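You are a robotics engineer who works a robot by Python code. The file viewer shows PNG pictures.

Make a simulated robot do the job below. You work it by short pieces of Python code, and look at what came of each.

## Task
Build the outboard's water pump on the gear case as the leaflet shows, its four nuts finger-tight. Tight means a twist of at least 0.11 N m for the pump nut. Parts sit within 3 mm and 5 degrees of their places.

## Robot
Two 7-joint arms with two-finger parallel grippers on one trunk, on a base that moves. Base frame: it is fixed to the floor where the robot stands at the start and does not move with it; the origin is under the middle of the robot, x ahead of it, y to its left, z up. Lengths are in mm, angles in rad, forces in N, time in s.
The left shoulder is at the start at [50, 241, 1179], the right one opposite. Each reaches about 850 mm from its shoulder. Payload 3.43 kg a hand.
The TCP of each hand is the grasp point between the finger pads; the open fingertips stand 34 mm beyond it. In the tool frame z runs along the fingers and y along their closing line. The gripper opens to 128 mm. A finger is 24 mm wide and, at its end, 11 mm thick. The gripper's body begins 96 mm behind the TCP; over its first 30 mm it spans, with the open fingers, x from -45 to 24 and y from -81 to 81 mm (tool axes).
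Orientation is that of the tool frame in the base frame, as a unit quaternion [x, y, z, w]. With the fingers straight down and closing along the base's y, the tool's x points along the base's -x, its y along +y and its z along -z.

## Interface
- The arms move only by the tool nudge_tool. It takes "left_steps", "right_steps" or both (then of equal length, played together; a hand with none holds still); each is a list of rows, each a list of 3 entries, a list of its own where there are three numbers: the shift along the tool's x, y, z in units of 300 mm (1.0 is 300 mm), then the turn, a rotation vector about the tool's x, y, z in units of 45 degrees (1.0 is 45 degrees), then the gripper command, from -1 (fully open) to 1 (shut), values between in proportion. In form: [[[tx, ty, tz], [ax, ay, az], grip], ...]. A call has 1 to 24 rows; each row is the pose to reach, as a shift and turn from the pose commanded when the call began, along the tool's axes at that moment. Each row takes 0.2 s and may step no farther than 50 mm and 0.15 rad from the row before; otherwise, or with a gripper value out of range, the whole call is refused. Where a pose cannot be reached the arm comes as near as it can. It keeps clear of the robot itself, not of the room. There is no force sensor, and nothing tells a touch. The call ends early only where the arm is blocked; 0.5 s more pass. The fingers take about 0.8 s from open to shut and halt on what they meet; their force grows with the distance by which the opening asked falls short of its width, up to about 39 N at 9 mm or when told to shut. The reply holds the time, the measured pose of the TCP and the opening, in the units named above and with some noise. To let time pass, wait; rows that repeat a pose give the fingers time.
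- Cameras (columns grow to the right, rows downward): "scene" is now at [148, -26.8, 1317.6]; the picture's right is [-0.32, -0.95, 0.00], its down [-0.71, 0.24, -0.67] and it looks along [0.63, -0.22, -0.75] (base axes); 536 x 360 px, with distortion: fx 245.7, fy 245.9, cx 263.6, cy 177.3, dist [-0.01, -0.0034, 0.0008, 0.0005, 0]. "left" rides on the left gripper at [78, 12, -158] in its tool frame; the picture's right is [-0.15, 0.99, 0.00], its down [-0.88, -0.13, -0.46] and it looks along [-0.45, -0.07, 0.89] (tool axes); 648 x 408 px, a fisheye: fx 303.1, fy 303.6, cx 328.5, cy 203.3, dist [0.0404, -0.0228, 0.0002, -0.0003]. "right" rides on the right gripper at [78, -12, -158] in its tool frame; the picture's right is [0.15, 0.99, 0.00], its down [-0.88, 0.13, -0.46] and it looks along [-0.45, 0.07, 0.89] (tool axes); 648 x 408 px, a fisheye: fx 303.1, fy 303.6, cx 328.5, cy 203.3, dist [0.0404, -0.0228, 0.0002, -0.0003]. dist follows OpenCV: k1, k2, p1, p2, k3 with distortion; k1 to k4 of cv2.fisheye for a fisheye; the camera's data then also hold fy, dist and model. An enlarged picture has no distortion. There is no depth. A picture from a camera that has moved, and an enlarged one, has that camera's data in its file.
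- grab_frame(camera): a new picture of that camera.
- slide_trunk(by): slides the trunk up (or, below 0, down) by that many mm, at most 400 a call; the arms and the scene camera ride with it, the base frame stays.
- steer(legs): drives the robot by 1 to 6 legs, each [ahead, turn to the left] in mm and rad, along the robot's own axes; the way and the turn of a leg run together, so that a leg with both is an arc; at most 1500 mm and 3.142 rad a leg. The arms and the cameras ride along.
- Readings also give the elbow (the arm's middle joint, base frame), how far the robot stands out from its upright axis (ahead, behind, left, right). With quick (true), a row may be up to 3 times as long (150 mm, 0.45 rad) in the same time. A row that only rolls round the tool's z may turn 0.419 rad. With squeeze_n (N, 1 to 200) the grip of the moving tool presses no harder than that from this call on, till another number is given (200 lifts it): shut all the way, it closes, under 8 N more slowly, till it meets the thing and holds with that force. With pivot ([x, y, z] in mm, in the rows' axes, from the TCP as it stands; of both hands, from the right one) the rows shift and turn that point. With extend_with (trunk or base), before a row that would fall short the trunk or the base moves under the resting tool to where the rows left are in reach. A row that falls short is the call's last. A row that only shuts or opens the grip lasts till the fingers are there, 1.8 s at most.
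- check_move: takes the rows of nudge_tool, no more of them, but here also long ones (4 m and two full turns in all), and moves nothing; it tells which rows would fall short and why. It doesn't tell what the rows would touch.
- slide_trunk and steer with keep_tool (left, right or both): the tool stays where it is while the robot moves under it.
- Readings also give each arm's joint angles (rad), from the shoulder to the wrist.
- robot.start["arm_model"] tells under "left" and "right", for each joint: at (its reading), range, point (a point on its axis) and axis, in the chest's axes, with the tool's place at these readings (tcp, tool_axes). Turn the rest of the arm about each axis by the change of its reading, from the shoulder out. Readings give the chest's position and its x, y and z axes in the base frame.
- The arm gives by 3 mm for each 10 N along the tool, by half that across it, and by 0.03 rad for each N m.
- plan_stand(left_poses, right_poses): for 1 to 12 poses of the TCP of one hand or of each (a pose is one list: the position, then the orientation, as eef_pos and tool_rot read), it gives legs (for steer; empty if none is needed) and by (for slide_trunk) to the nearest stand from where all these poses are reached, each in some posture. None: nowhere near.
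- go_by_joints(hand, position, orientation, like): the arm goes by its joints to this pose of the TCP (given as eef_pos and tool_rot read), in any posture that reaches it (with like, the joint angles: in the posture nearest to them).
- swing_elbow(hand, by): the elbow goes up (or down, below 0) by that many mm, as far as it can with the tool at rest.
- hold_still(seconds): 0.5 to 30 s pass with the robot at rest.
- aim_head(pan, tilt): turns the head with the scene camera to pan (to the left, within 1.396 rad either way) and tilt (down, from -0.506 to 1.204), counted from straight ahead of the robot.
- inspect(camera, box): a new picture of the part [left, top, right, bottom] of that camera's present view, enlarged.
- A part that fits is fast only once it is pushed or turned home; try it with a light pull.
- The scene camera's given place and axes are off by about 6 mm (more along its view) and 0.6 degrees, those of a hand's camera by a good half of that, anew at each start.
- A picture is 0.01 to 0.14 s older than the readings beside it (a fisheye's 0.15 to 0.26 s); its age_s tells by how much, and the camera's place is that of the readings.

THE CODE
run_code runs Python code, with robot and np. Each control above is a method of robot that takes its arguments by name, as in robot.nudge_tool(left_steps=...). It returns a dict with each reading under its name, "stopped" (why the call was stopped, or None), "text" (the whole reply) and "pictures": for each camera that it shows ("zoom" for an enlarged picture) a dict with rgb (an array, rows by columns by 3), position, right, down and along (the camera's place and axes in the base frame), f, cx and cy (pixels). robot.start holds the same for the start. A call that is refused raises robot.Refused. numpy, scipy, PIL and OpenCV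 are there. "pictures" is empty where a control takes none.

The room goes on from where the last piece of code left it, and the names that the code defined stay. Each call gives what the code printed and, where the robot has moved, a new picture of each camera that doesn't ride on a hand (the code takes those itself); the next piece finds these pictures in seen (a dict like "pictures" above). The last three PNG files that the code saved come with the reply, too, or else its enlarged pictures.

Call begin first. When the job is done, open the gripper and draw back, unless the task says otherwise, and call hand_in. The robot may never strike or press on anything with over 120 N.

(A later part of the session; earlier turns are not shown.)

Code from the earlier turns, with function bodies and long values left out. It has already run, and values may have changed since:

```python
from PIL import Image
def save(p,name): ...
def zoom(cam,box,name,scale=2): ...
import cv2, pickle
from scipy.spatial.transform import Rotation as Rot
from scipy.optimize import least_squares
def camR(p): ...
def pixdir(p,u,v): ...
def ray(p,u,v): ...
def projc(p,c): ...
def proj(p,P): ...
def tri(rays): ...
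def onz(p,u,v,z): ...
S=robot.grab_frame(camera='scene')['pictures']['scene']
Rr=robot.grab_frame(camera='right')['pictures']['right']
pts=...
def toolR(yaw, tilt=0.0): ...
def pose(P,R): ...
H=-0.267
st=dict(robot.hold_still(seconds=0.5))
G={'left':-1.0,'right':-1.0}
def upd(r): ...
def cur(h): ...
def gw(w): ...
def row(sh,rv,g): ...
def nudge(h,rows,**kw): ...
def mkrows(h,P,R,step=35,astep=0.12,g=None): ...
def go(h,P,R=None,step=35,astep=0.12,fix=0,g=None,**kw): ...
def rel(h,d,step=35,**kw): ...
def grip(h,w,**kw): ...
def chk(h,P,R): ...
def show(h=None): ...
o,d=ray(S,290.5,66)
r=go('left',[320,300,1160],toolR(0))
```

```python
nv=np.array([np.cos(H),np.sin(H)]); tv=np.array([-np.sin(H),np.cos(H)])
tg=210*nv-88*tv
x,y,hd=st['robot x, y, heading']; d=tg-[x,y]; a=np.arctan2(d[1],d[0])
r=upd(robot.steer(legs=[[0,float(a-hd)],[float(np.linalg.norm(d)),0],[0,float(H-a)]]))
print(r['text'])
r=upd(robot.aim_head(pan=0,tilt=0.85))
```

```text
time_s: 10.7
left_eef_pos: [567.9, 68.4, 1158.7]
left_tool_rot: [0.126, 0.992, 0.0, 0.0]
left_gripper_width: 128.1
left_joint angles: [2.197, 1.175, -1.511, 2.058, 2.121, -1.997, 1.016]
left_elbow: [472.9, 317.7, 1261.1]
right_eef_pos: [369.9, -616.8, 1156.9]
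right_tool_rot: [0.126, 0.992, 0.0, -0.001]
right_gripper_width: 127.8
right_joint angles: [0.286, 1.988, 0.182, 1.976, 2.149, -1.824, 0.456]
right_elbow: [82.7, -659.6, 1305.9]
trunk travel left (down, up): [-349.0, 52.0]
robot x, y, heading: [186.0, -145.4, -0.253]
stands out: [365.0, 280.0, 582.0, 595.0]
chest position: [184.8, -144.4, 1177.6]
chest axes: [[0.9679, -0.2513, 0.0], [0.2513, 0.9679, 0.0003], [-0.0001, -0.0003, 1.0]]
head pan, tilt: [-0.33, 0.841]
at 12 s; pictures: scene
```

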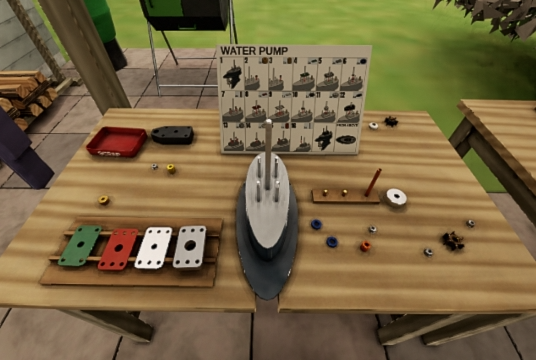

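```python
def B(n,t,z): return np.array([n*nv[0]+t*tv[0],n*nv[1]+t*tv[1],z],float)
def toB(P): P=np.array(P); return np.array([P[:2]@nv,P[:2]@tv,P[2]])
def frame(cam): return robot.grab_frame(camera=cam)['pictures'][cam]
def view(cam,P,half,name=None,scale=1.5,p=None):
    if p is None: p=frame(cam)
    P=np.array(P,float); Rm=camR(p); d=P-p['position']; d/=np.linalg.norm(d)
    e1=np.cross(Rm[:,1],d); e1/=np.linalg.norm(e1); e2=np.cross(d,e1)
    uv=proj(p,np.array([P+half*e1,P-half*e1,P+half*e2,P-half*e2]))
    Hh,W=p['rgb'].shape[:2]
    box=[max(0,int(uv[:,0].min())),max(0,int(uv[:,1].min())),min(W,int(np.ceil(uv[:,0].max()))),min(Hh,int(np.ceil(uv[:,1].max())))]
    z=robot.inspect(camera=cam,box=box)['pictures']['zoom']; z=dict(z); z['cam']=cam
    if name: out(z['rgb'],name,scale)
    return z
def out(a,name,scale=1.5):
    im=Image.fromarray(a); im.resize((int(im.width*scale),int(im.height*scale)),Image.LANCZOS).save(name)
z=zoom('scene',[262,118,322,158],'a.png')
z=zoom('scene',[312,118,372,158],'b.png')
T=np.array([648,105,825.])
def posefor(T,R,Q): return np.array(T)-R.apply(Q)
for yaw,tilt in [(0,0),(0,0.4),(0,-0.4),(-0.8,0),(0.8,0),(-1.57,0),(1.57,0),(-1.57,0.5),(3.1,0),(-3.1,0),(-2.4,-0.4)]:
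    R=toolR(H+yaw,tilt); print(yaw,tilt,chk('left',posefor(T,R,[0,0,130]),R)[:200])
R=toolR(H); go('left',posefor(T,R,[0,0,130]),R); show('left')
out(frame('left')['rgb'],'c.png',2)
```

```text
0 0 every row is in reach
0 0.4 left hand would fall short: row 1 (row 1: joint 4 at its end (1 is at the shoulder); short by 11.0 mm and 0.017 rad; another posture of the arm reaches the last pose; with extend_with the robot looks 
0 -0.4 every row is in reach
-0.8 0 every row is in reach
0.8 0 every row is in reach
-1.57 0 every row is in reach
1.57 0 every row is in reach
-1.57 0.5 every row is in reach
3.1 0 left hand would fall short: row 1 (row 1: joint 3, 7 at its end (1 is at the shoulder); short by 55.0 mm and 0.785 rad; another posture of the arm reaches the last pose; with extend_with the robot loo
-3.1 0 every row is in reach
-2.4 -0.4 every row is in reach
go err left [-0.4 -3.3 -0.7] 0.005 time_s: 13.9
left_eef_pos: [647.6, 101.7, 954.3]
left_tool_rot: [0.131, 0.991, -0.001, -0.001]
left_gripper_width: 128.1
left_joint angles: [1.74, 1.312, -1.735, 2.035, 1.611, -1.552, 0.71]
left_elbow: [461.6, 337.6, 1192.4]
right_eef_pos: [370.2, -616.4, 1156.8]
right_tool_rot: [0.126, 0.992, 0.0, 
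left [647.6, 101.7, 954.3] [0.131, 0.991, -0.001, -0.001] w 128.1 j [1.74, 1.312, -1.735, 2.035, 1.611, -1.552, 0.71] elb [461.6, 337.6, 1192.4]
base [186.0, -145.4, -0.251] chest [185.2, -143.6, 1182.3] t 13.9
at 14 s; pictures: scene, a.png, b.png, c.png
```

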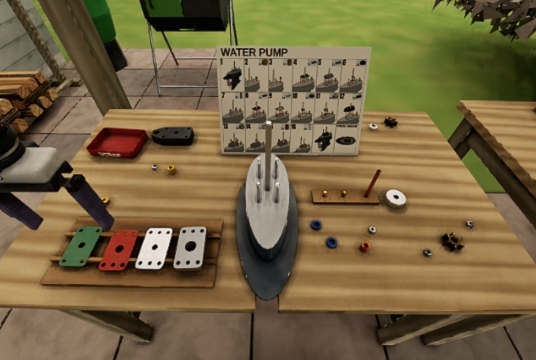

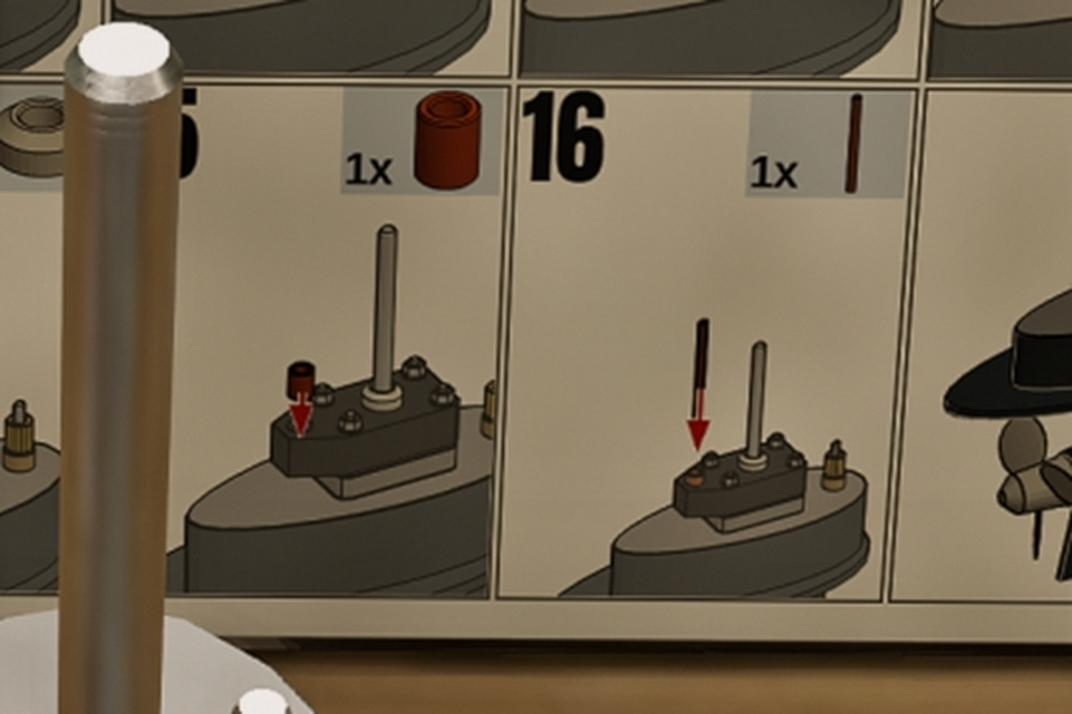

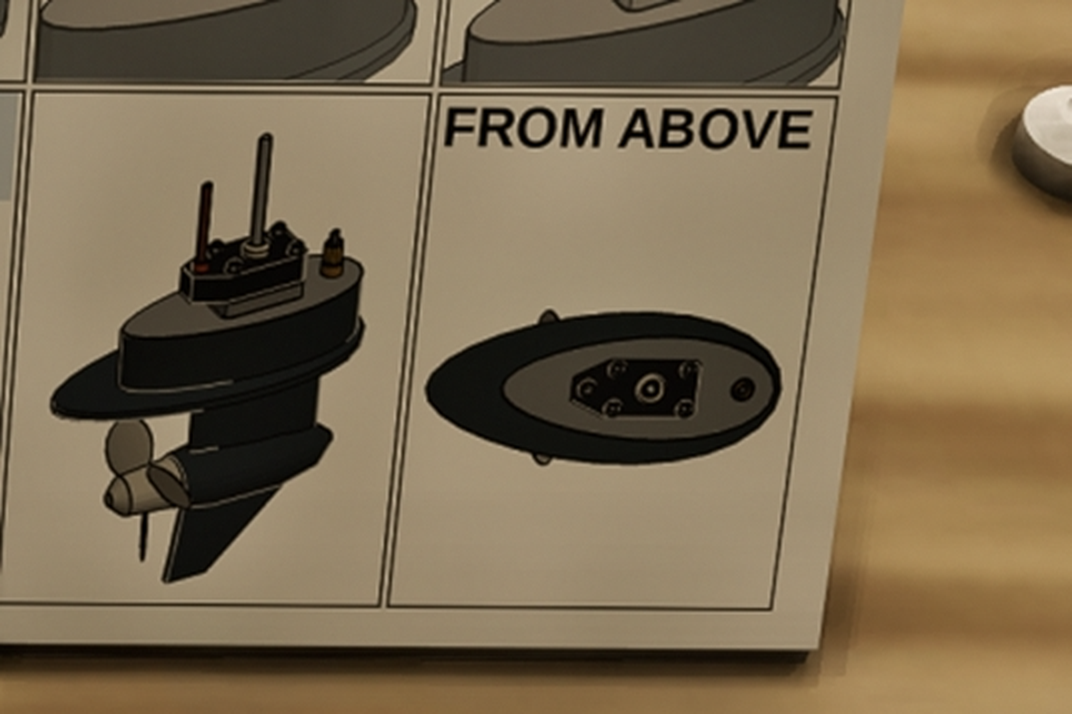

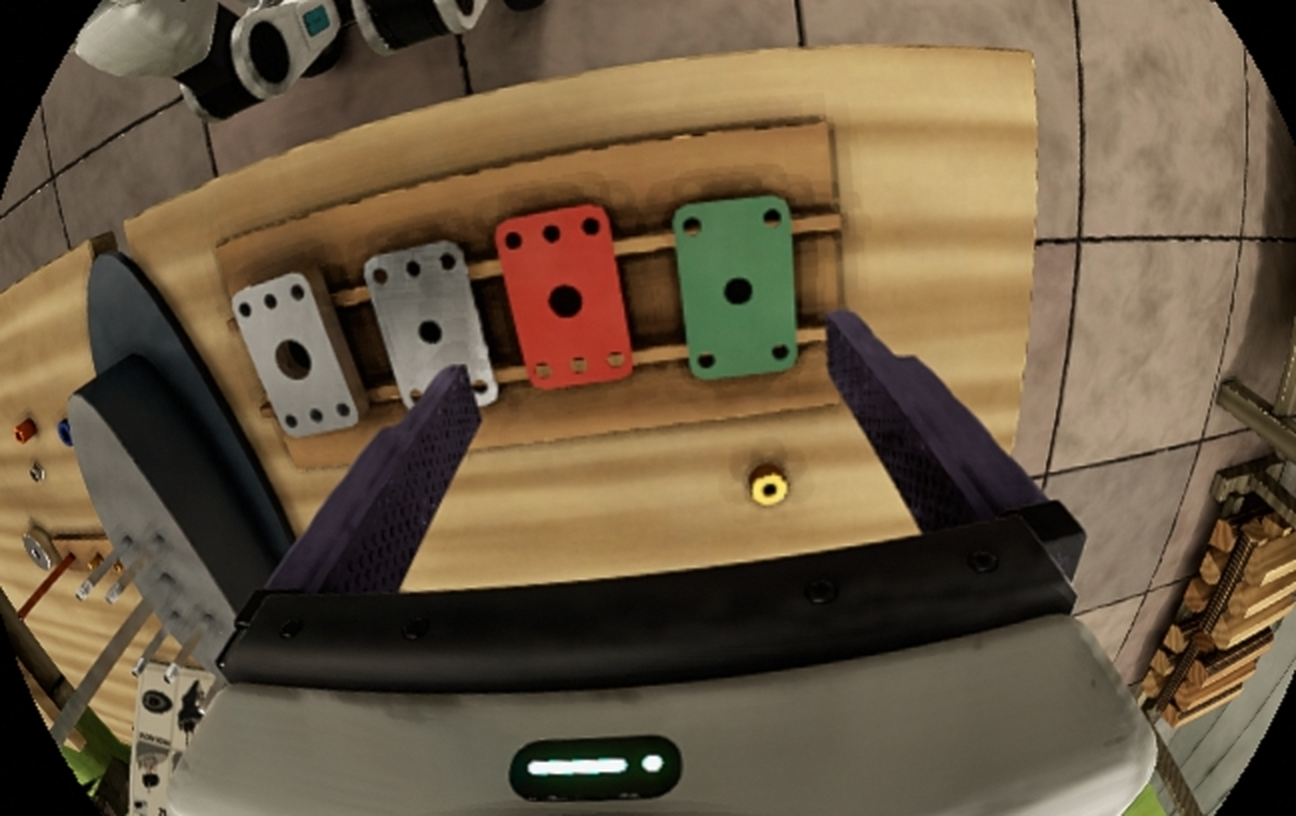

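```python
def colmask(rgb,kind):
    a=cv2.GaussianBlur(rgb.astype(np.float32),(0,0),0.8)+3; r,g,b=a[...,0],a[...,1],a[...,2]
    if kind=='red': return ((r-1.0*g>55)&(r/g>2.3)).astype(np.uint8)
    if kind=='green': return ((g-r>12)&(g>45)).astype(np.uint8)
def holes(z,kind):
    m=colmask(z['rgb'],kind); m=cv2.morphologyEx(m,cv2.MORPH_OPEN,np.ones((3,3),np.uint8))
    cs,hi=cv2.findContours(m,cv2.RETR_CCOMP,cv2.CHAIN_APPROX_NONE); res=[]
    if not cs: return res
    big=int(np.argmax([cv2.contourArea(c) for c in cs]))
    for c,h in zip(cs,hi[0]):
        if h[3]==big and cv2.contourArea(c)>120:
            e=cv2.fitEllipse(c); ar=np.pi*e[1][0]*e[1][1]/4
            if abs(cv2.contourArea(c)/ar-1)<0.04: res.append((e[0][0],e[0][1],max(e[1])))
    return res
p=frame('left')
Pr=onz(p,282.5,150,825); Pg=onz(p,369,145,825); print(Pr,Pg)
for P,k,nm in[(Pr,'red','a.png'),(Pg,'green','b.png')]:
    z=view('left',P,58); hs=holes(z,k); im=z['rgb'].copy()
    for u,v,d in hs: cv2.circle(im,(int(u),int(v)),2,(0,255,255),-1); print(k,toB(onz(z,u,v,825)),d/z['f']*np.linalg.norm(P-z['position']))
    out(im,nm)
```

```text
[637.18  55.59 825.  ] [666.62 136.19 825.  ]
red [636.01 202.75 825.  ] 8.702377292521277
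red [635.91 222.14 825.  ] 8.655639240697633
red [635.77 241.52 825.  ] 8.587495464608573
red [600.79 222.04 825.  ] 18.147210502813948
red [566.13 202.53 825.  ] 10.22485943089907
red [566.01 221.86 825.  ] 10.153116206777412
red [565.92 241.23 825.  ] 10.017744245225721
green [642.44 287.62 825.  ] 8.534178796340331
green [642.99 326.28 825.  ] 8.757736392079906
green [607.84 307.49 825.  ] 15.037538307824681
green [572.85 288.68 825.  ] 9.899680104890129
green [573.43 327.32 825.  ] 10.2823168327552
at 14 s; pictures: a.png, b.png
```

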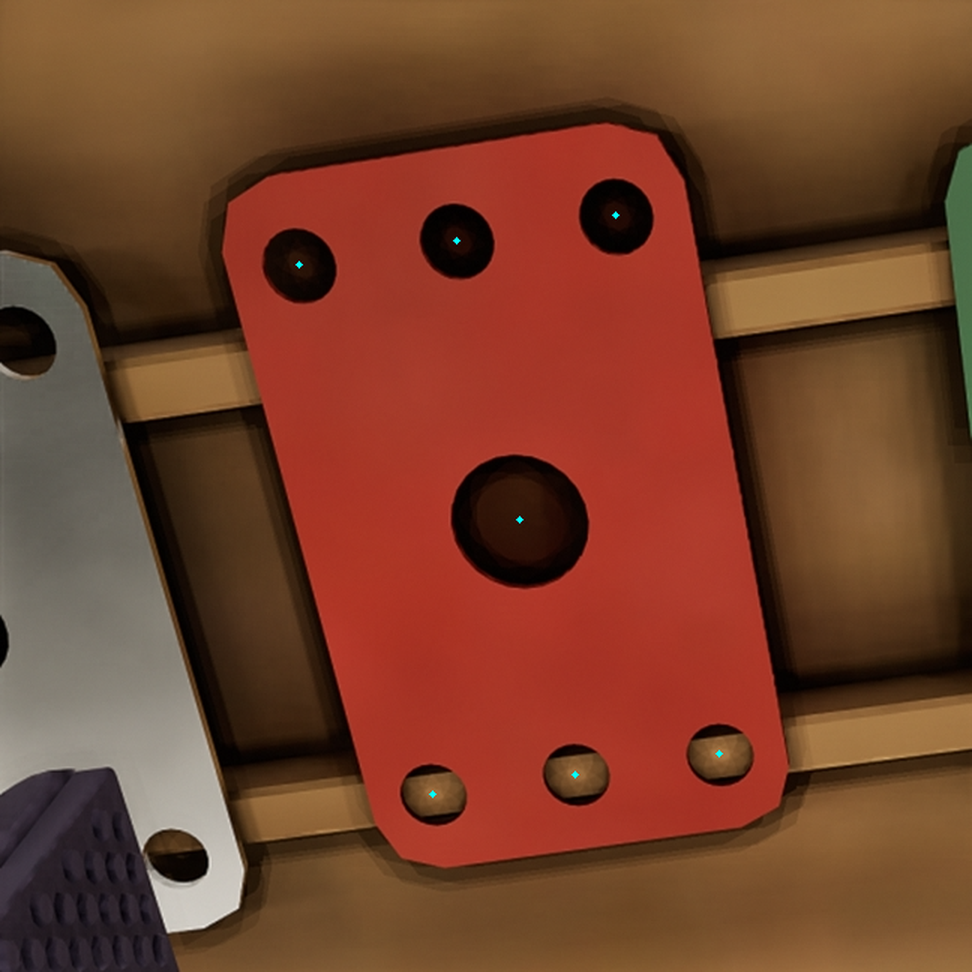

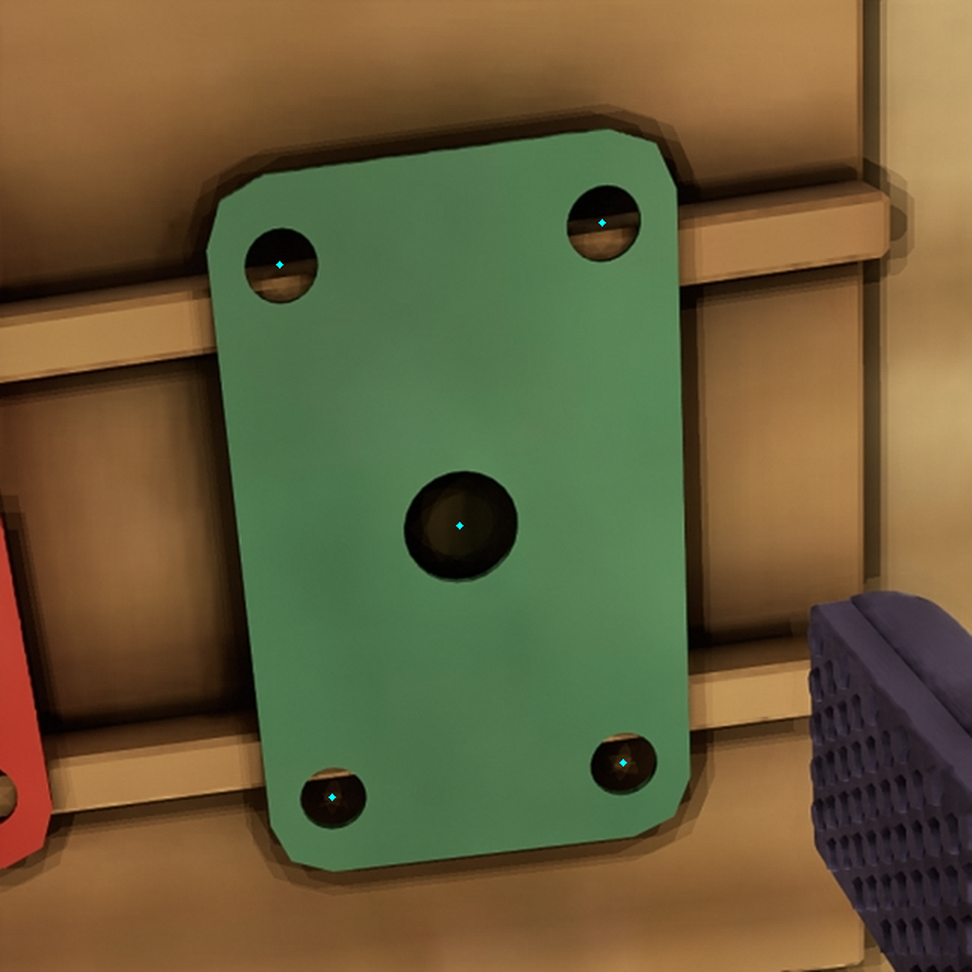

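```python
feat={}
for P,k in[(Pr,'red'),(Pg,'green')]:
    z=view('left',P,58)
    for i,(u,v,d) in enumerate(holes(z,k)): feat[(k,i)]=onz(z,u,v,825)
cal={'left':[],'right':[]}
def grabcal(h):
    upd(robot.hold_still(seconds=0.6)); p=frame(h); obs=[]
    for P,k in[(Pr,'red'),(Pg,'green')]:
        try: z=view(h,P,60,p=p)
        except Exception as e: print(e); continue
        for u,v,d in holes(z,k):
            Q=onz(z,u,v,825); key=min(feat,key=lambda f:np.linalg.norm(feat[f]-Q))
            if np.linalg.norm(feat[key]-Q)<9.3: obs.append((key,pixdir(z,u,v)))
    cal[h].append(dict(pos=np.array(p['position']),R=camR(p),obs=obs,tcp=cur(h),st=dict(st))); return len(obs)
T=(Pr+Pg)/2
print(grabcal('left'))
for yaw,tilt,Q in [(0,0,[0,0,90]),(0,-0.4,[0,0,120]),(0.8,-0.2,[0,0,110]),(1.57,0,[0,0,110]),(0.7,0.2,[10,0,130]),(0,0,[40,0,200]),(-0.8,0,[-10,0,110]),(-1.57,0,[0,0,110]),(-1.57,0.5,[0,0,130]),(-2.4,-0.4,[0,0,120]),(-3.1,0,[0,0,100]),(-3.1,-0.3,[20,0,150]),(-1.57,0,[30,0,200])]:
    R=toolR(H+yaw,tilt); P=posefor(T,R,Q); c=chk('left',P,R)
    if 'every row' not in c: print('skip',yaw,tilt,c[:150]); continue
    go('left',P,R); print(yaw,tilt,grabcal('left'),st['robot x, y, heading'])
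```

```text
12
0 0 12 [186.0, -145.4, -0.251]
go err left [ 1.53  1.94 -1.03] 0.007 time_s: 17.2
left_eef_pos: [698.5, 85.5, 934.5]
left_tool_rot: [0.131, 0.971, 0.024, -0.199]
left_gripper_width: 128.1
left_joint angles: [1.641, 0.89, -1.785, 1.384, 1.831, -1.78, 0.475]
left_elbow: [553.5, 246.2, 1193.7]
right_eef_pos: [371.4, -615.4, 1156.9]
right_tool_rot: [0.126, 0.992, 0.0, -0
0 -0.4 12 [186.0, -145.4, -0.251]
go err left [-1.62 -1.09 -1.11] 0.005 time_s: 19.6
left_eef_pos: [669.1, 105.9, 931.7]
left_tool_rot: [-0.263, 0.96, -0.026, -0.094]
left_gripper_width: 128.1
left_joint angles: [1.649, 1.239, -1.731, 1.766, 1.766, -1.532, 1.3]
left_elbow: [483.5, 324.0, 1190.9]
right_eef_pos: [371.4, -615.8, 1156.7]
right_tool_rot: [0.126, 0.992, 0.0, 
0.8 -0.2 12 [186.0, -145.4, -0.251]
1.57 0 12 [186.0, -145.4, -0.251]
go err left [-1.25 -0.47  1.9 ] 0.004 time_s: 24.5
left_eef_pos: [636.1, 88.7, 956.3]
left_tool_rot: [-0.214, 0.972, 0.023, 0.096]
left_gripper_width: 128.1
left_joint angles: [1.686, 1.314, -1.71, 2.244, 1.377, -1.543, 1.62]
left_elbow: [462.1, 337.8, 1198.5]
right_eef_pos: [371.5, -615.7, 1156.7]
right_tool_rot: [0.126, 0.992, 0.0, -0
0.7 0.2 12 [186.0, -145.4, -0.251]
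0 0 12 [186.0, -145.4, -0.251]
-0.8 0 12 [186.0, -145.4, -0.251]
-1.57 0 12 [186.0, -145.4, -0.251]
go err left [-1.89 -1.72 -0.19] 0.007 time_s: 33.7
left_eef_pos: [666.4, 154.3, 938.9]
left_tool_rot: [0.769, 0.589, -0.199, 0.148]
left_gripper_width: 128.1
left_joint angles: [1.436, 1.48, -1.587, 1.63, 2.056, -1.377, -1.517]
left_elbow: [417.6, 365.0, 1191.5]
right_eef_pos: [371.5, -615.7, 1156.7]
right_tool_rot: [0.126, 0.992, 0.0, 
-1.57 0.5 12 [186.0, -145.4, -0.251]
go err left [1.17 0.96 1.87] 0.013 time_s: 37.0
left_eef_pos: [611.5, 75.5, 937.4]
left_tool_rot: [0.953, 0.226, 0.197, -0.044]
left_gripper_width: 128.1
left_joint angles: [1.4, 1.253, -1.63, 2.45, 0.984, -1.616, -1.201]
left_elbow: [476.6, 330.8, 1186.2]
right_eef_pos: [371.3, -615.6, 1156.8]
right_tool_rot: [0.126, 0.992, 0.0, -0.
-2.4 -0.4 0 [186.0, -145.4, -0.251]
go err left [-1.1   1.61 -1.1 ] 0.004 time_s: 39.4
left_eef_pos: [650.8, 97.5, 923.9]
left_tool_rot: [0.994, -0.111, -0.001, 0.001]
left_gripper_width: 128.1
left_joint angles: [1.428, 1.285, -1.569, 2.009, 1.48, -1.464, -2.382]
left_elbow: [468.5, 332.9, 1194.5]
right_eef_pos: [371.3, -615.6, 1156.8]
right_tool_rot: [0.126, 0.992, 0.0,
-3.1 0 0 [186.0, -145.4, -0.251]
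go err left [-1.87 -1.97 -1.89] 0.007 time_s: 41.0
left_eef_pos: [588.2, 108.1, 960.5]
left_tool_rot: [0.982, -0.109, 0.151, 0.016]
left_gripper_width: 128.1
left_joint angles: [1.422, 1.667, -1.532, 2.501, 1.251, -1.302, -2.229]
left_elbow: [363.2, 383.0, 1208.1]
right_eef_pos: [371.5, -615.8, 1156.7]
right_tool_rot: [0.126, 0.992, 0.0
-3.1 -0.3 0 [186.0, -145.4, -0.251]
go err left [3.19 0.35 2.4 ] 0.003 time_s: 44.6
left_eef_pos: [647.2, 67.3, 1027.4]
left_tool_rot: [0.795, 0.606, -0.001, 0.001]
left_gripper_width: 128.1
left_joint angles: [1.524, 1.201, -1.33, 2.025, 1.644, -1.754, -0.757]
left_elbow: [489.5, 317.3, 1206.1]
right_eef_pos: [371.3, -615.6, 1156.8]
right_tool_rot: [0.126, 0.992, 0.0,
-1.57 0 12 [186.0, -145.4, -0.251]
at 45 s; pictures: scene, 148_zoom.png, 153_zoom.png, 154_zoom.png
```

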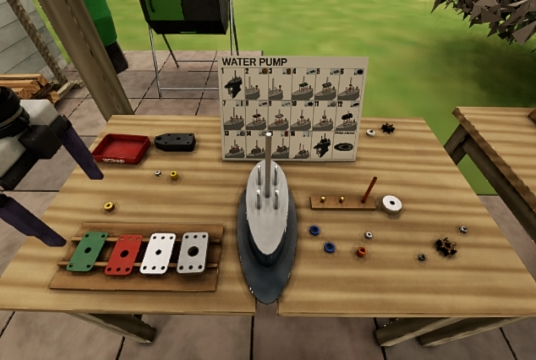

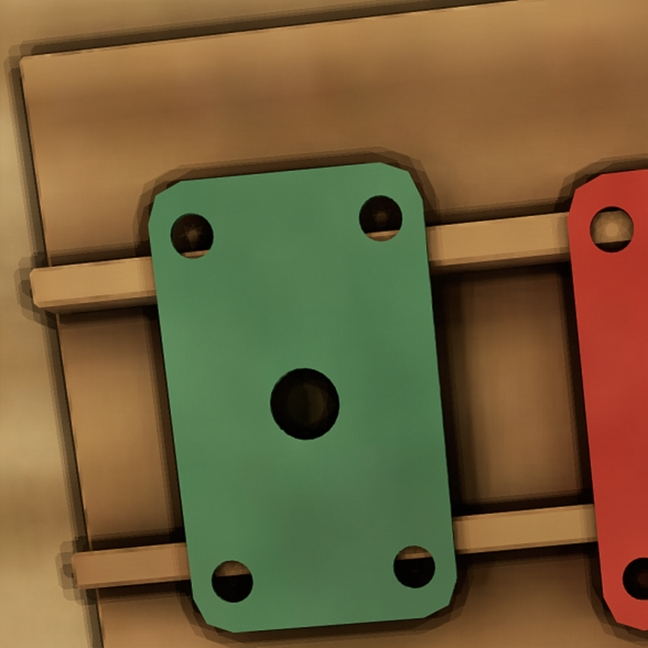

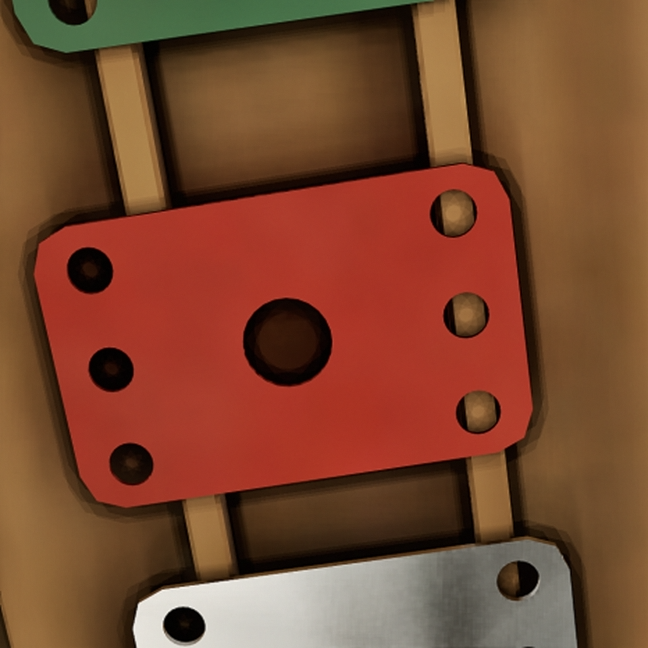

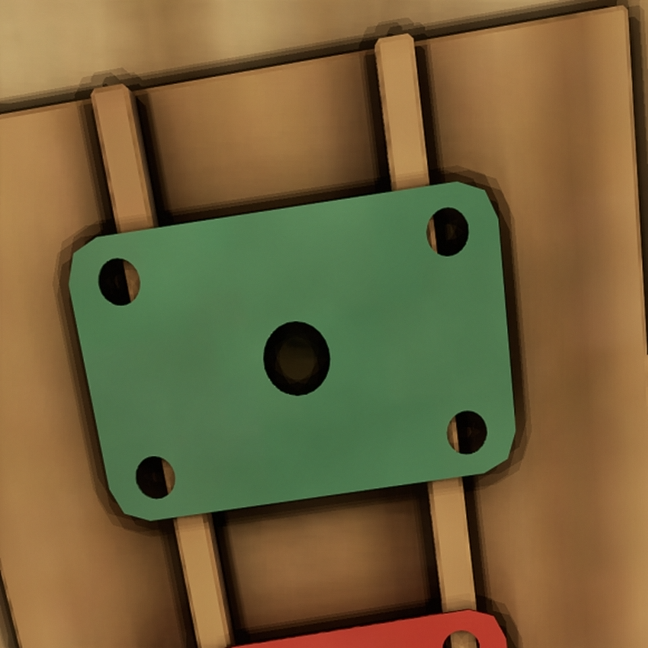

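```python
def solvecal(data,feat,fixfeat=False):
    keys=sorted({k for c in data for k,_ in c['obs']}); idx={k:i for i,k in enumerate(keys)}
    def res(x,det=False):
        dR=Rot.from_rotvec(x[:3]).as_matrix(); dt=x[3:6]; F=x[6:].reshape(-1,3); o=[]
        for c in data:
            if not c['obs']: continue
            Rm=c['R']@dR; pos=c['pos']+c['R']@dt
            D=np.array([d for _,d in c['obs']])@Rm.T; V=F[[idx[k] for k,_ in c['obs']]]-pos
            o.append(V-D*np.sum(V*D,1)[:,None])
        return o if det else np.concatenate(o).ravel()
    x0=np.r_[np.zeros(6),np.array([feat[k] for k in keys]).ravel()]
    s=least_squares(res,x0,x_scale=np.r_[[0.003]*3,np.ones(len(x0)-3)])
    print('rot deg',np.degrees(s.x[:3]),'t',s.x[3:6],'rms',np.sqrt(np.mean(s.fun**2)))
    for o in res(s.x,True): print('  mean',o.mean(0),'sd',o.std(0))
    return s.x[:6],{k:s.x[6:].reshape(-1,3)[i] for k,i in idx.items()}
xl,f2=solvecal(cal['left'],feat)
for k in f2: print(k,toB(f2[k]))
```

```text
rot deg [-0.3  -0.    0.04] t [ 3.82 -6.04 -8.25] rms 0.38591224313926265
  mean [0.36 0.55 0.02] sd [0.04 0.09 0.09]
  mean [-0.04  0.75 -0.14] sd [0.06 0.12 0.1 ]
  mean [-0.48 -1.16  0.04] sd [0.14 0.17 0.21]
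  mean [-0.29  0.72 -0.08] sd [0.11 0.09 0.11]
  mean [ 0.66 -0.2   0.03] sd [0.13 0.05 0.09]
  mean [-0.06 -0.46 -0.05] sd [0.13 0.07 0.13]
  mean [-0.22  0.31 -0.03] sd [0.2  0.17 0.05]
  mean [ 0.25 -0.28  0.12] sd [0.06 0.09 0.03]
  mean [-0.3   0.15  0.  ] sd [0.06 0.12 0.03]
  mean [ 0.31 -0.11 -0.02] sd [0.11 0.04 0.06]
  mean [-0.19 -0.28  0.05] sd [0.09 0.07 0.04]
('green', 0) [640.07 293.6  819.31]
('green', 1) [640.73 333.73 819.36]
('green', 2) [604.37 314.26 819.03]
('green', 3) [568.03 294.72 819.12]
('green', 4) [568.71 334.84 819.06]
('red', 0) [633.14 205.68 819.69]
('red', 1) [633.07 225.71 819.57]
('red', 2) [633.   245.77 819.43]
('red', 3) [596.91 225.51 819.05]
('red', 4) [560.94 205.41 819.67]
('red', 5) [560.84 225.4  819.45]
('red', 6) [560.75 245.44 819.3 ]
at 45 s; pictures: none, as the robot has not moved
```

```python
CAL={'left':xl.copy(),'right':np.zeros(6)}
# nominal mount
def mount(c):
    P,R=c['tcp']; return R.inv().apply(c['pos']-P), R.as_matrix().T@c['R']
ms=[mount(c) for c in cal['left']]
MT={'left':(np.mean([m[0] for m in ms],0),Rot.from_matrix([m[1] for m in ms]).mean().as_matrix())}
print(MT['left'][0],np.std([m[0] for m in ms],0)); print(MT['left'][1].round(4).tolist())
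def toolpic(z,h,x=None):
    # picture data expressed in the tool frame
    x=CAL[h] if x is None else x
    t,Rm=MT[h]; q=dict(z); q['position']=t+Rm@x[3:]; R2=Rm@Rot.from_rotvec(x[:3]).as_matrix()
    q['right'],q['down'],q['along']=R2.T; return q
go('left',B(760,230,960),toolR(H))
fing={}
for w in (128,70,20):
    print(grip('left',w)); upd(robot.hold_still(seconds=0.6)); p=frame('left'); w=st['left_gripper_width']
    for s in (-1,1):
        uv=proj(toolpic(p,'left'),[0,s*(w/2+4),22]); 
        z=robot.inspect(camera='left',box=[int(uv[0])-27,int(uv[1])-27,int(uv[0])+27,int(uv[1])+27])['pictures']['zoom']
        fing[(round(w),s)]=(w,z)
ims=[]
for k,(w,z) in fing.items():
    im=z['rgb'].copy(); im=np.clip(255*(im/255.)**0.6,0,255).astype(np.uint8)
    for x,col in[(np.zeros(6),(255,0,0)),(xl,(0,255,0))]:
        q=toolpic(z,'left',x); s=k[1]
        pl=proj(q,np.array([[12,s*w/2,0],[12,s*w/2,34],[-12,s*w/2,34],[-12,s*w/2,0]]))
        cv2.polylines(im,[pl.round().astype(np.int32)],False,col,1)
    ims.append(im)
for i,nm in enumerate('abc'): out(np.hstack(ims[2*i:2*i+2]),nm+'.png',1)
```

```text
[  77.35   11.31 -158.6 ] [0.51 0.58 0.95]
[[-0.1463, -0.881, -0.45], [0.9892, -0.1303, -0.0666], [0.0, -0.4549, 0.8906]]
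go err left [-2.25  0.27 -1.3 ] 0.005 time_s: 48.4
left_eef_pos: [791.5, 21.6, 958.7]
left_tool_rot: [0.131, 0.991, -0.001, -0.001]
left_gripper_width: 128.1
left_joint angles: [1.407, 0.796, -1.349, 1.356, 1.438, -1.648, 0.532]
left_elbow: [568.4, 222.1, 1174.4]
right_eef_pos: [371.5, -615.8, 1156.7]
right_tool_rot: [0.126, 0.992, 0.0,
128.1
69.9
20.6
at 53 s; pictures: scene, a.png, b.png, c.png
```

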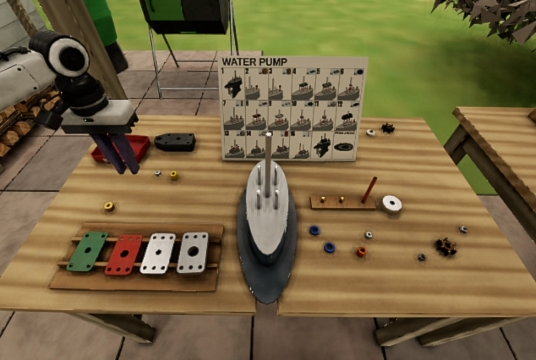

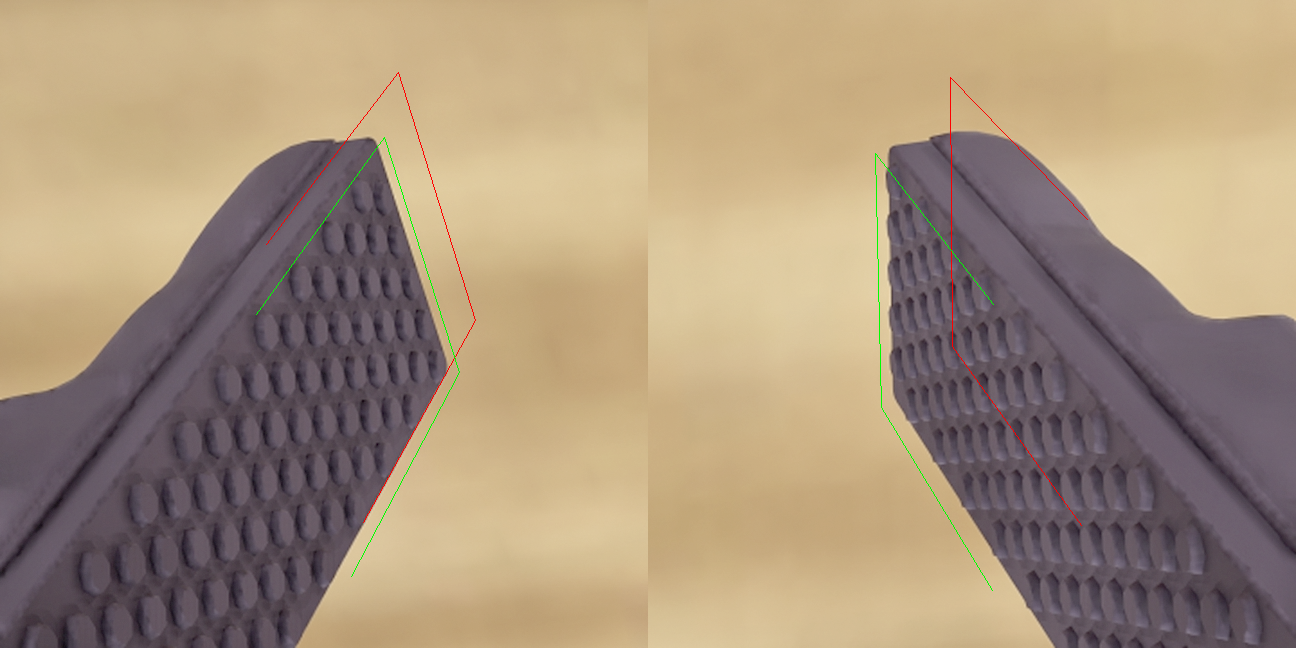

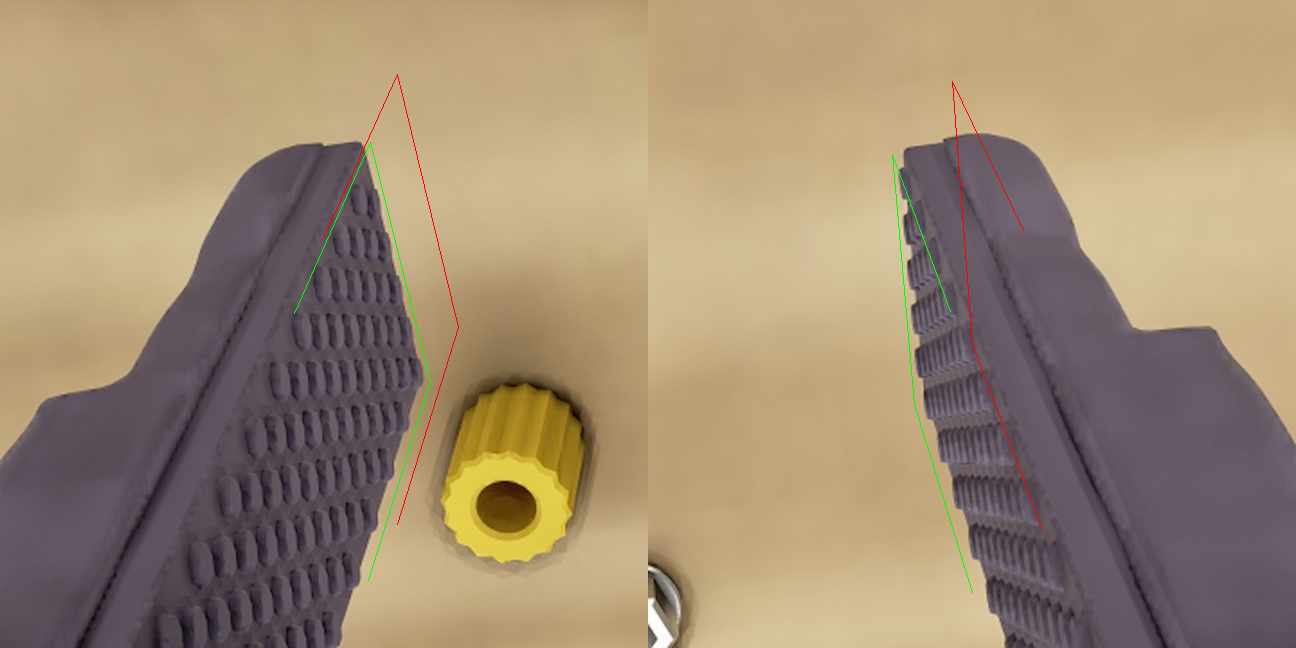

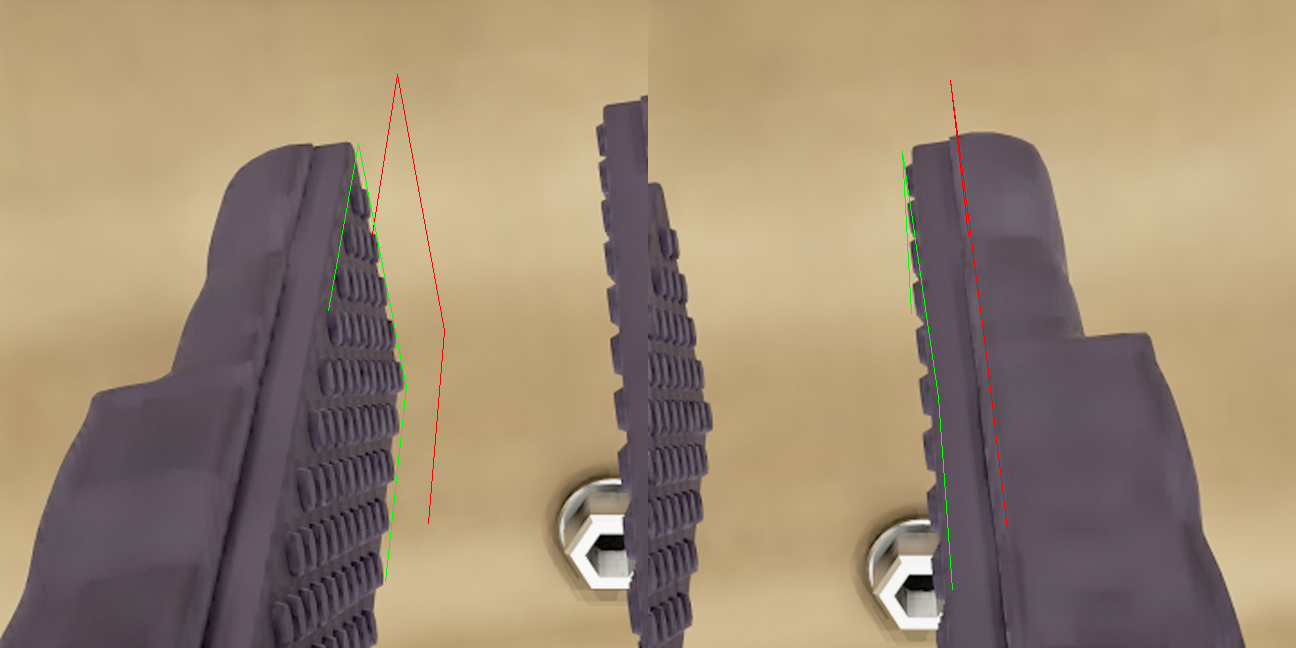

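```python
for c,m in zip(cal['left'],ms):
    P,R=c['tcp']; Rt=c['R']@MT['left'][1].T
    print(c['pos']-Rt@MT['left'][0]-P, np.degrees((R.inv()*Rot.from_matrix(Rt)).as_rotvec()), P)
d2=[]
for c in cal['left']:
    P,R=c['tcp']; Rt=c['R']@MT['left'][1].T
    d2.append(dict(c,pos=P+Rt@MT['left'][0]))
x2,f3=solvecal(d2,feat)
d2=[]
for c in cal['left']:
    P,R=c['tcp']; Rt=R.as_matrix()
    d2.append(dict(c,pos=P+Rt@MT['left'][0],R=Rt@MT['left'][1]))
x2,f3=solvecal(d2,feat)
```

```text
[-0.69 -0.04  0.06] [-0.05  0.05 -0.01] [647.7 101.6 954.6]
[ 0.3   0.28 -0.66] [0.03 0.05 0.19] [652.2  96.  915.9]
[0.29 0.89 1.64] [ 0.01 -0.14 -0.09] [698.5  85.4 934.3]
[0.59 0.12 1.68] [ 0.04 -0.06  0.14] [668.9 106.2 931.7]
[-0.25  0.41  0.63] [-0.11 -0.04  0.02] [653.4  96.8 935. ]
[ 0.45  1.16 -0.89] [-0.01 -0.04  0.03] [636.   88.8 956.1]
[-0.09 -0.9  -0.77] [ 0.04  0.03 -0.07] [ 689.6   85.1 1024.7]
[-0.07  0.19  0.66] [0.01 0.13 0.12] [647.7 104.7 936.1]
[-0.36 -0.32 -0.06] [ 0.14  0.   -0.14] [653.5  96.8 934.6]
[0.45 1.   0.2 ] [-0.06 -0.06  0.09] [666.5 154.1 938.8]
[-0.02  0.63 -1.25] [ 0.1  -0.03 -0.09] [611.5  75.5 937.2]
[-0.53 -0.6  -1.5 ] [-0.14  0.05  0.  ] [651.   97.3 924. ]
[-0.05  0.96  0.59] [ 0.01  0.04 -0.18] [588.5 108.3 960.4]
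[-0.19  0.52 -0.67] [-0.02  0.01 -0.01] [ 647.4   67.2 1027. ]
rot deg [-0.12 -0.36 -0.08] t [ 5.81 -4.87 -7.89] rms 0.3521921772892526
  mean [-0.29  0.3  -0.11] sd [0.06 0.06 0.07]
  mean [-0.13  0.76 -0.2 ] sd [0.06 0.11 0.13]
  mean [-0.68 -0.52  0.1 ] sd [0.21 0.11 0.15]
  mean [0.33 0.39 0.04] sd [0.1  0.13 0.1 ]
  mean [ 0.55 -0.1   0.07] sd [0.16 0.11 0.07]
  mean [-0.04  0.32  0.03] sd [0.22 0.14 0.08]
  mean [-0.15 -0.37 -0.  ] sd [0.13 0.03 0.04]
  mean [ 0.18 -0.45  0.18] sd [0.1  0.05 0.05]
  mean [-0.59 -0.21  0.14] sd [0.11 0.17 0.05]
  mean [ 0.66  0.05 -0.27] sd [0.22 0.15 0.09]
  mean [ 0.15 -0.18 -0.03] sd [0.06 0.08 0.03]
rot deg [-0.02 -0.16 -0.28] t [ 4.97 -4.32 -7.37] rms 0.37031561990866646
  mean [-0.37  0.38 -0.15] sd [0.04 0.07 0.07]
  mean [-0.23  0.77 -0.21] sd [0.07 0.1  0.16]
  mean [-0.47 -0.64  0.1 ] sd [0.11 0.05 0.13]
  mean [0.44 0.31 0.07] sd [0.15 0.12 0.1 ]
  mean [ 0.4  -0.04  0.07] sd [0.15 0.12 0.06]
  mean [0.08 0.38 0.04] sd [0.21 0.14 0.06]
  mean [-0.25 -0.52  0.01] sd [0.06 0.06 0.07]
  mean [ 0.04 -0.24  0.09] sd [0.15 0.06 0.04]
  mean [-0.77 -0.12  0.13] sd [0.14 0.09 0.08]
  mean [ 0.85 -0.14 -0.14] sd [0.16 0.18 0.17]
  mean [ 0.29 -0.15 -0.03] sd [0.07 0.1  0.04]
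at 53 s; pictures: none, as the robot has not moved
```

```python
def fused(c,h):
    P,R=c['tcp']; t,Rm=MT[h]
    Rc=Rot.from_matrix(c['R']@Rm.T); Rf=Rot.concatenate([R,Rc]).mean()
    Pc=c['pos']-Rc.apply(t)
    return (P+Pc)/2,Rf
def fdata(h):
    o=[]
    for c in cal[h]:
        P,R=fused(c,h); o.append(dict(c,pos=P+R.apply(MT[h][0]),R=R.as_matrix()@MT[h][1]))
    return o
MT['left']=(np.array([78,12,-158.]),MT['left'][1])
Mir=np.diag([1,-1,1.]); MT['right']=(np.array([78,-12,-158.]),Mir@MT['left'][1]@np.diag([-1,1,1.]))
print(MT['right'][1].T)
xl,f2=solvecal(fdata('left'),feat); CAL['left']=xl
_go=go
def go(h,P,R=None,step=35,astep=0.12,fix=0,g=None,**kw):
    if R is None: R=cur(h)[1]
    for it in range(8):
        rows=mkrows(h,P,R,step,astep,g)
        r=nudge(h,rows[:24],**kw)
        if r.get('stopped') or len(rows)<=24: break
    for i in range(fix):
        P0,R0=cur(h)
        if r.get('stopped') or (np.linalg.norm(P0-P)<1 and (R0.inv()*R).magnitude()<0.005): break
        r=nudge(h,mkrows(h,P,R,step,astep),**kw)
    P0,R0=cur(h); e=P0-np.array(P); a=(R0.inv()*R).magnitude()
    if np.linalg.norm(e)>5 or a>0.02: print('go err',h,e,round(a,3))
    return r
grip('left',128)
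Tr=B(640,-275,800)
R=toolR(H); go('right',B(600,-300,1100),R); go('right',posefor(Tr,R,[0,0,160]),R); show('right')
out(frame('right')['rgb'],'a.png',2)
```

```text
[[ 0.15  0.99 -0.  ]
 [-0.88  0.13 -0.45]
 [-0.45  0.07  0.89]]
rot deg [-0.16 -0.09 -0.12] t [ 4.12 -4.69 -7.94] rms 0.32879022039789046
  mean [-0.    0.46 -0.06] sd [0.02 0.08 0.07]
  mean [-0.14  0.76 -0.16] sd [0.03 0.03 0.13]
  mean [-0.47 -0.9   0.09] sd [0.11 0.08 0.17]
  mean [0.07 0.53 0.01] sd [0.06 0.04 0.08]
  mean [ 0.53 -0.12  0.05] sd [0.14 0.07 0.07]
  mean [ 0.01 -0.04 -0.03] sd [0.16 0.06 0.08]
  mean [-0.23 -0.1   0.  ] sd [0.12 0.07 0.02]
  mean [ 0.14 -0.25  0.1 ] sd [0.1  0.06 0.03]
  mean [-0.54  0.01  0.06] sd [0.08 0.09 0.05]
  mean [ 0.58 -0.12 -0.07] sd [0.13 0.09 0.1 ]
  mean [ 0.05 -0.21  0.02] sd [0.03 0.04 0.02]
right [546.6, -433.7, 961.1] [0.135, 0.991, -0.001, 0.001] w 127.8 j [-0.974, 2.527, 0.78, 1.951, 1.916, -1.042, 1.066] elb [346.2, -607.7, 1343.2]
base [186.0, -145.4, -0.251] chest [185.9, -143.4, 1207.0] t 57.4
at 57 s; pictures: scene, a.png
```

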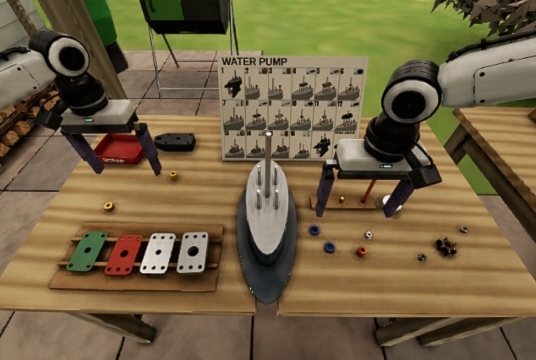

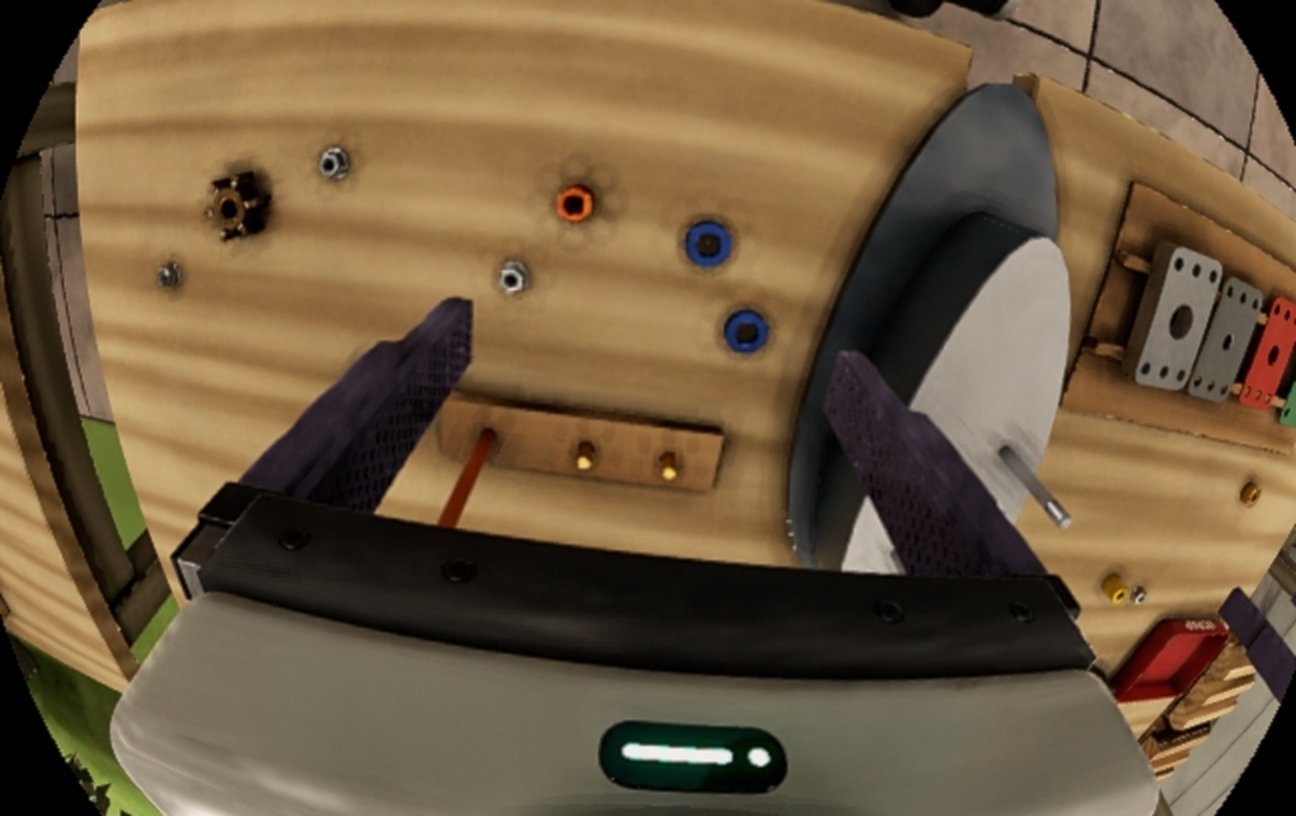

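```python
r=upd(robot.swing_elbow(hand='right',by=-140)); show('right')
def blob(z,kind):
    a=cv2.GaussianBlur(z['rgb'].astype(np.float32),(0,0),1.0)+3; r,g,b=a[...,0],a[...,1],a[...,2]
    m=(b>r*1.05) if kind=='blue' else (r/g>1.9)&(r>35)
    m=cv2.morphologyEx(m.astype(np.uint8),cv2.MORPH_OPEN,np.ones((3,3),np.uint8))
    cs,_=cv2.findContours(m,cv2.RETR_EXTERNAL,cv2.CHAIN_APPROX_NONE)
    if not cs: return None
    c=max(cs,key=cv2.contourArea); hull=cv2.convexHull(c); M=cv2.moments(hull)
    if M['m00']<500 or cv2.contourArea(c)/M['m00']<0.96: return None
    if hull.min()<2 or hull[:,0,0].max()>z['rgb'].shape[1]-3 or hull[:,0,1].max()>z['rgb'].shape[0]-3: return None
    return M['m10']/M['m00'],M['m01']/M['m00'],hull
featR={'s1':onz(Rr,318,249,797),'s2':onz(Rr,313,227,797),'g':onz(Rr,281.5,210,803)}
p=frame('right'); ims=[]
for k in featR:
    z=view('right',featR[k],32); b=blob(z,'blue' if k!='g' else 'or'); im=z['rgb'].copy()
    if b: cv2.polylines(im,[b[2]],True,(0,255,0),1); featR[k]=onz(z,b[0],b[1],featR[k][2]); print(k,toB(featR[k]))
    ims.append(cv2.resize(im,(500,500)))
out(np.hstack(ims),'a.png',1)
```

```text
right [545.7, -432.8, 961.3] [0.134, 0.991, 0.0, 0.002] w 127.8 j [-1.161, 2.414, 1.026, 1.953, 1.765, -1.222, 1.126] elb [344.9, -632.1, 1296.0]
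base [186.0, -145.4, -0.251] chest [185.4, -143.0, 1208.7] t 58.3
s1 [ 670.08 -220.48  797.  ]
s2 [ 623.76 -250.3   797.  ]
g [ 610.17 -321.98  803.  ]
at 58 s; pictures: scene, a.png
```

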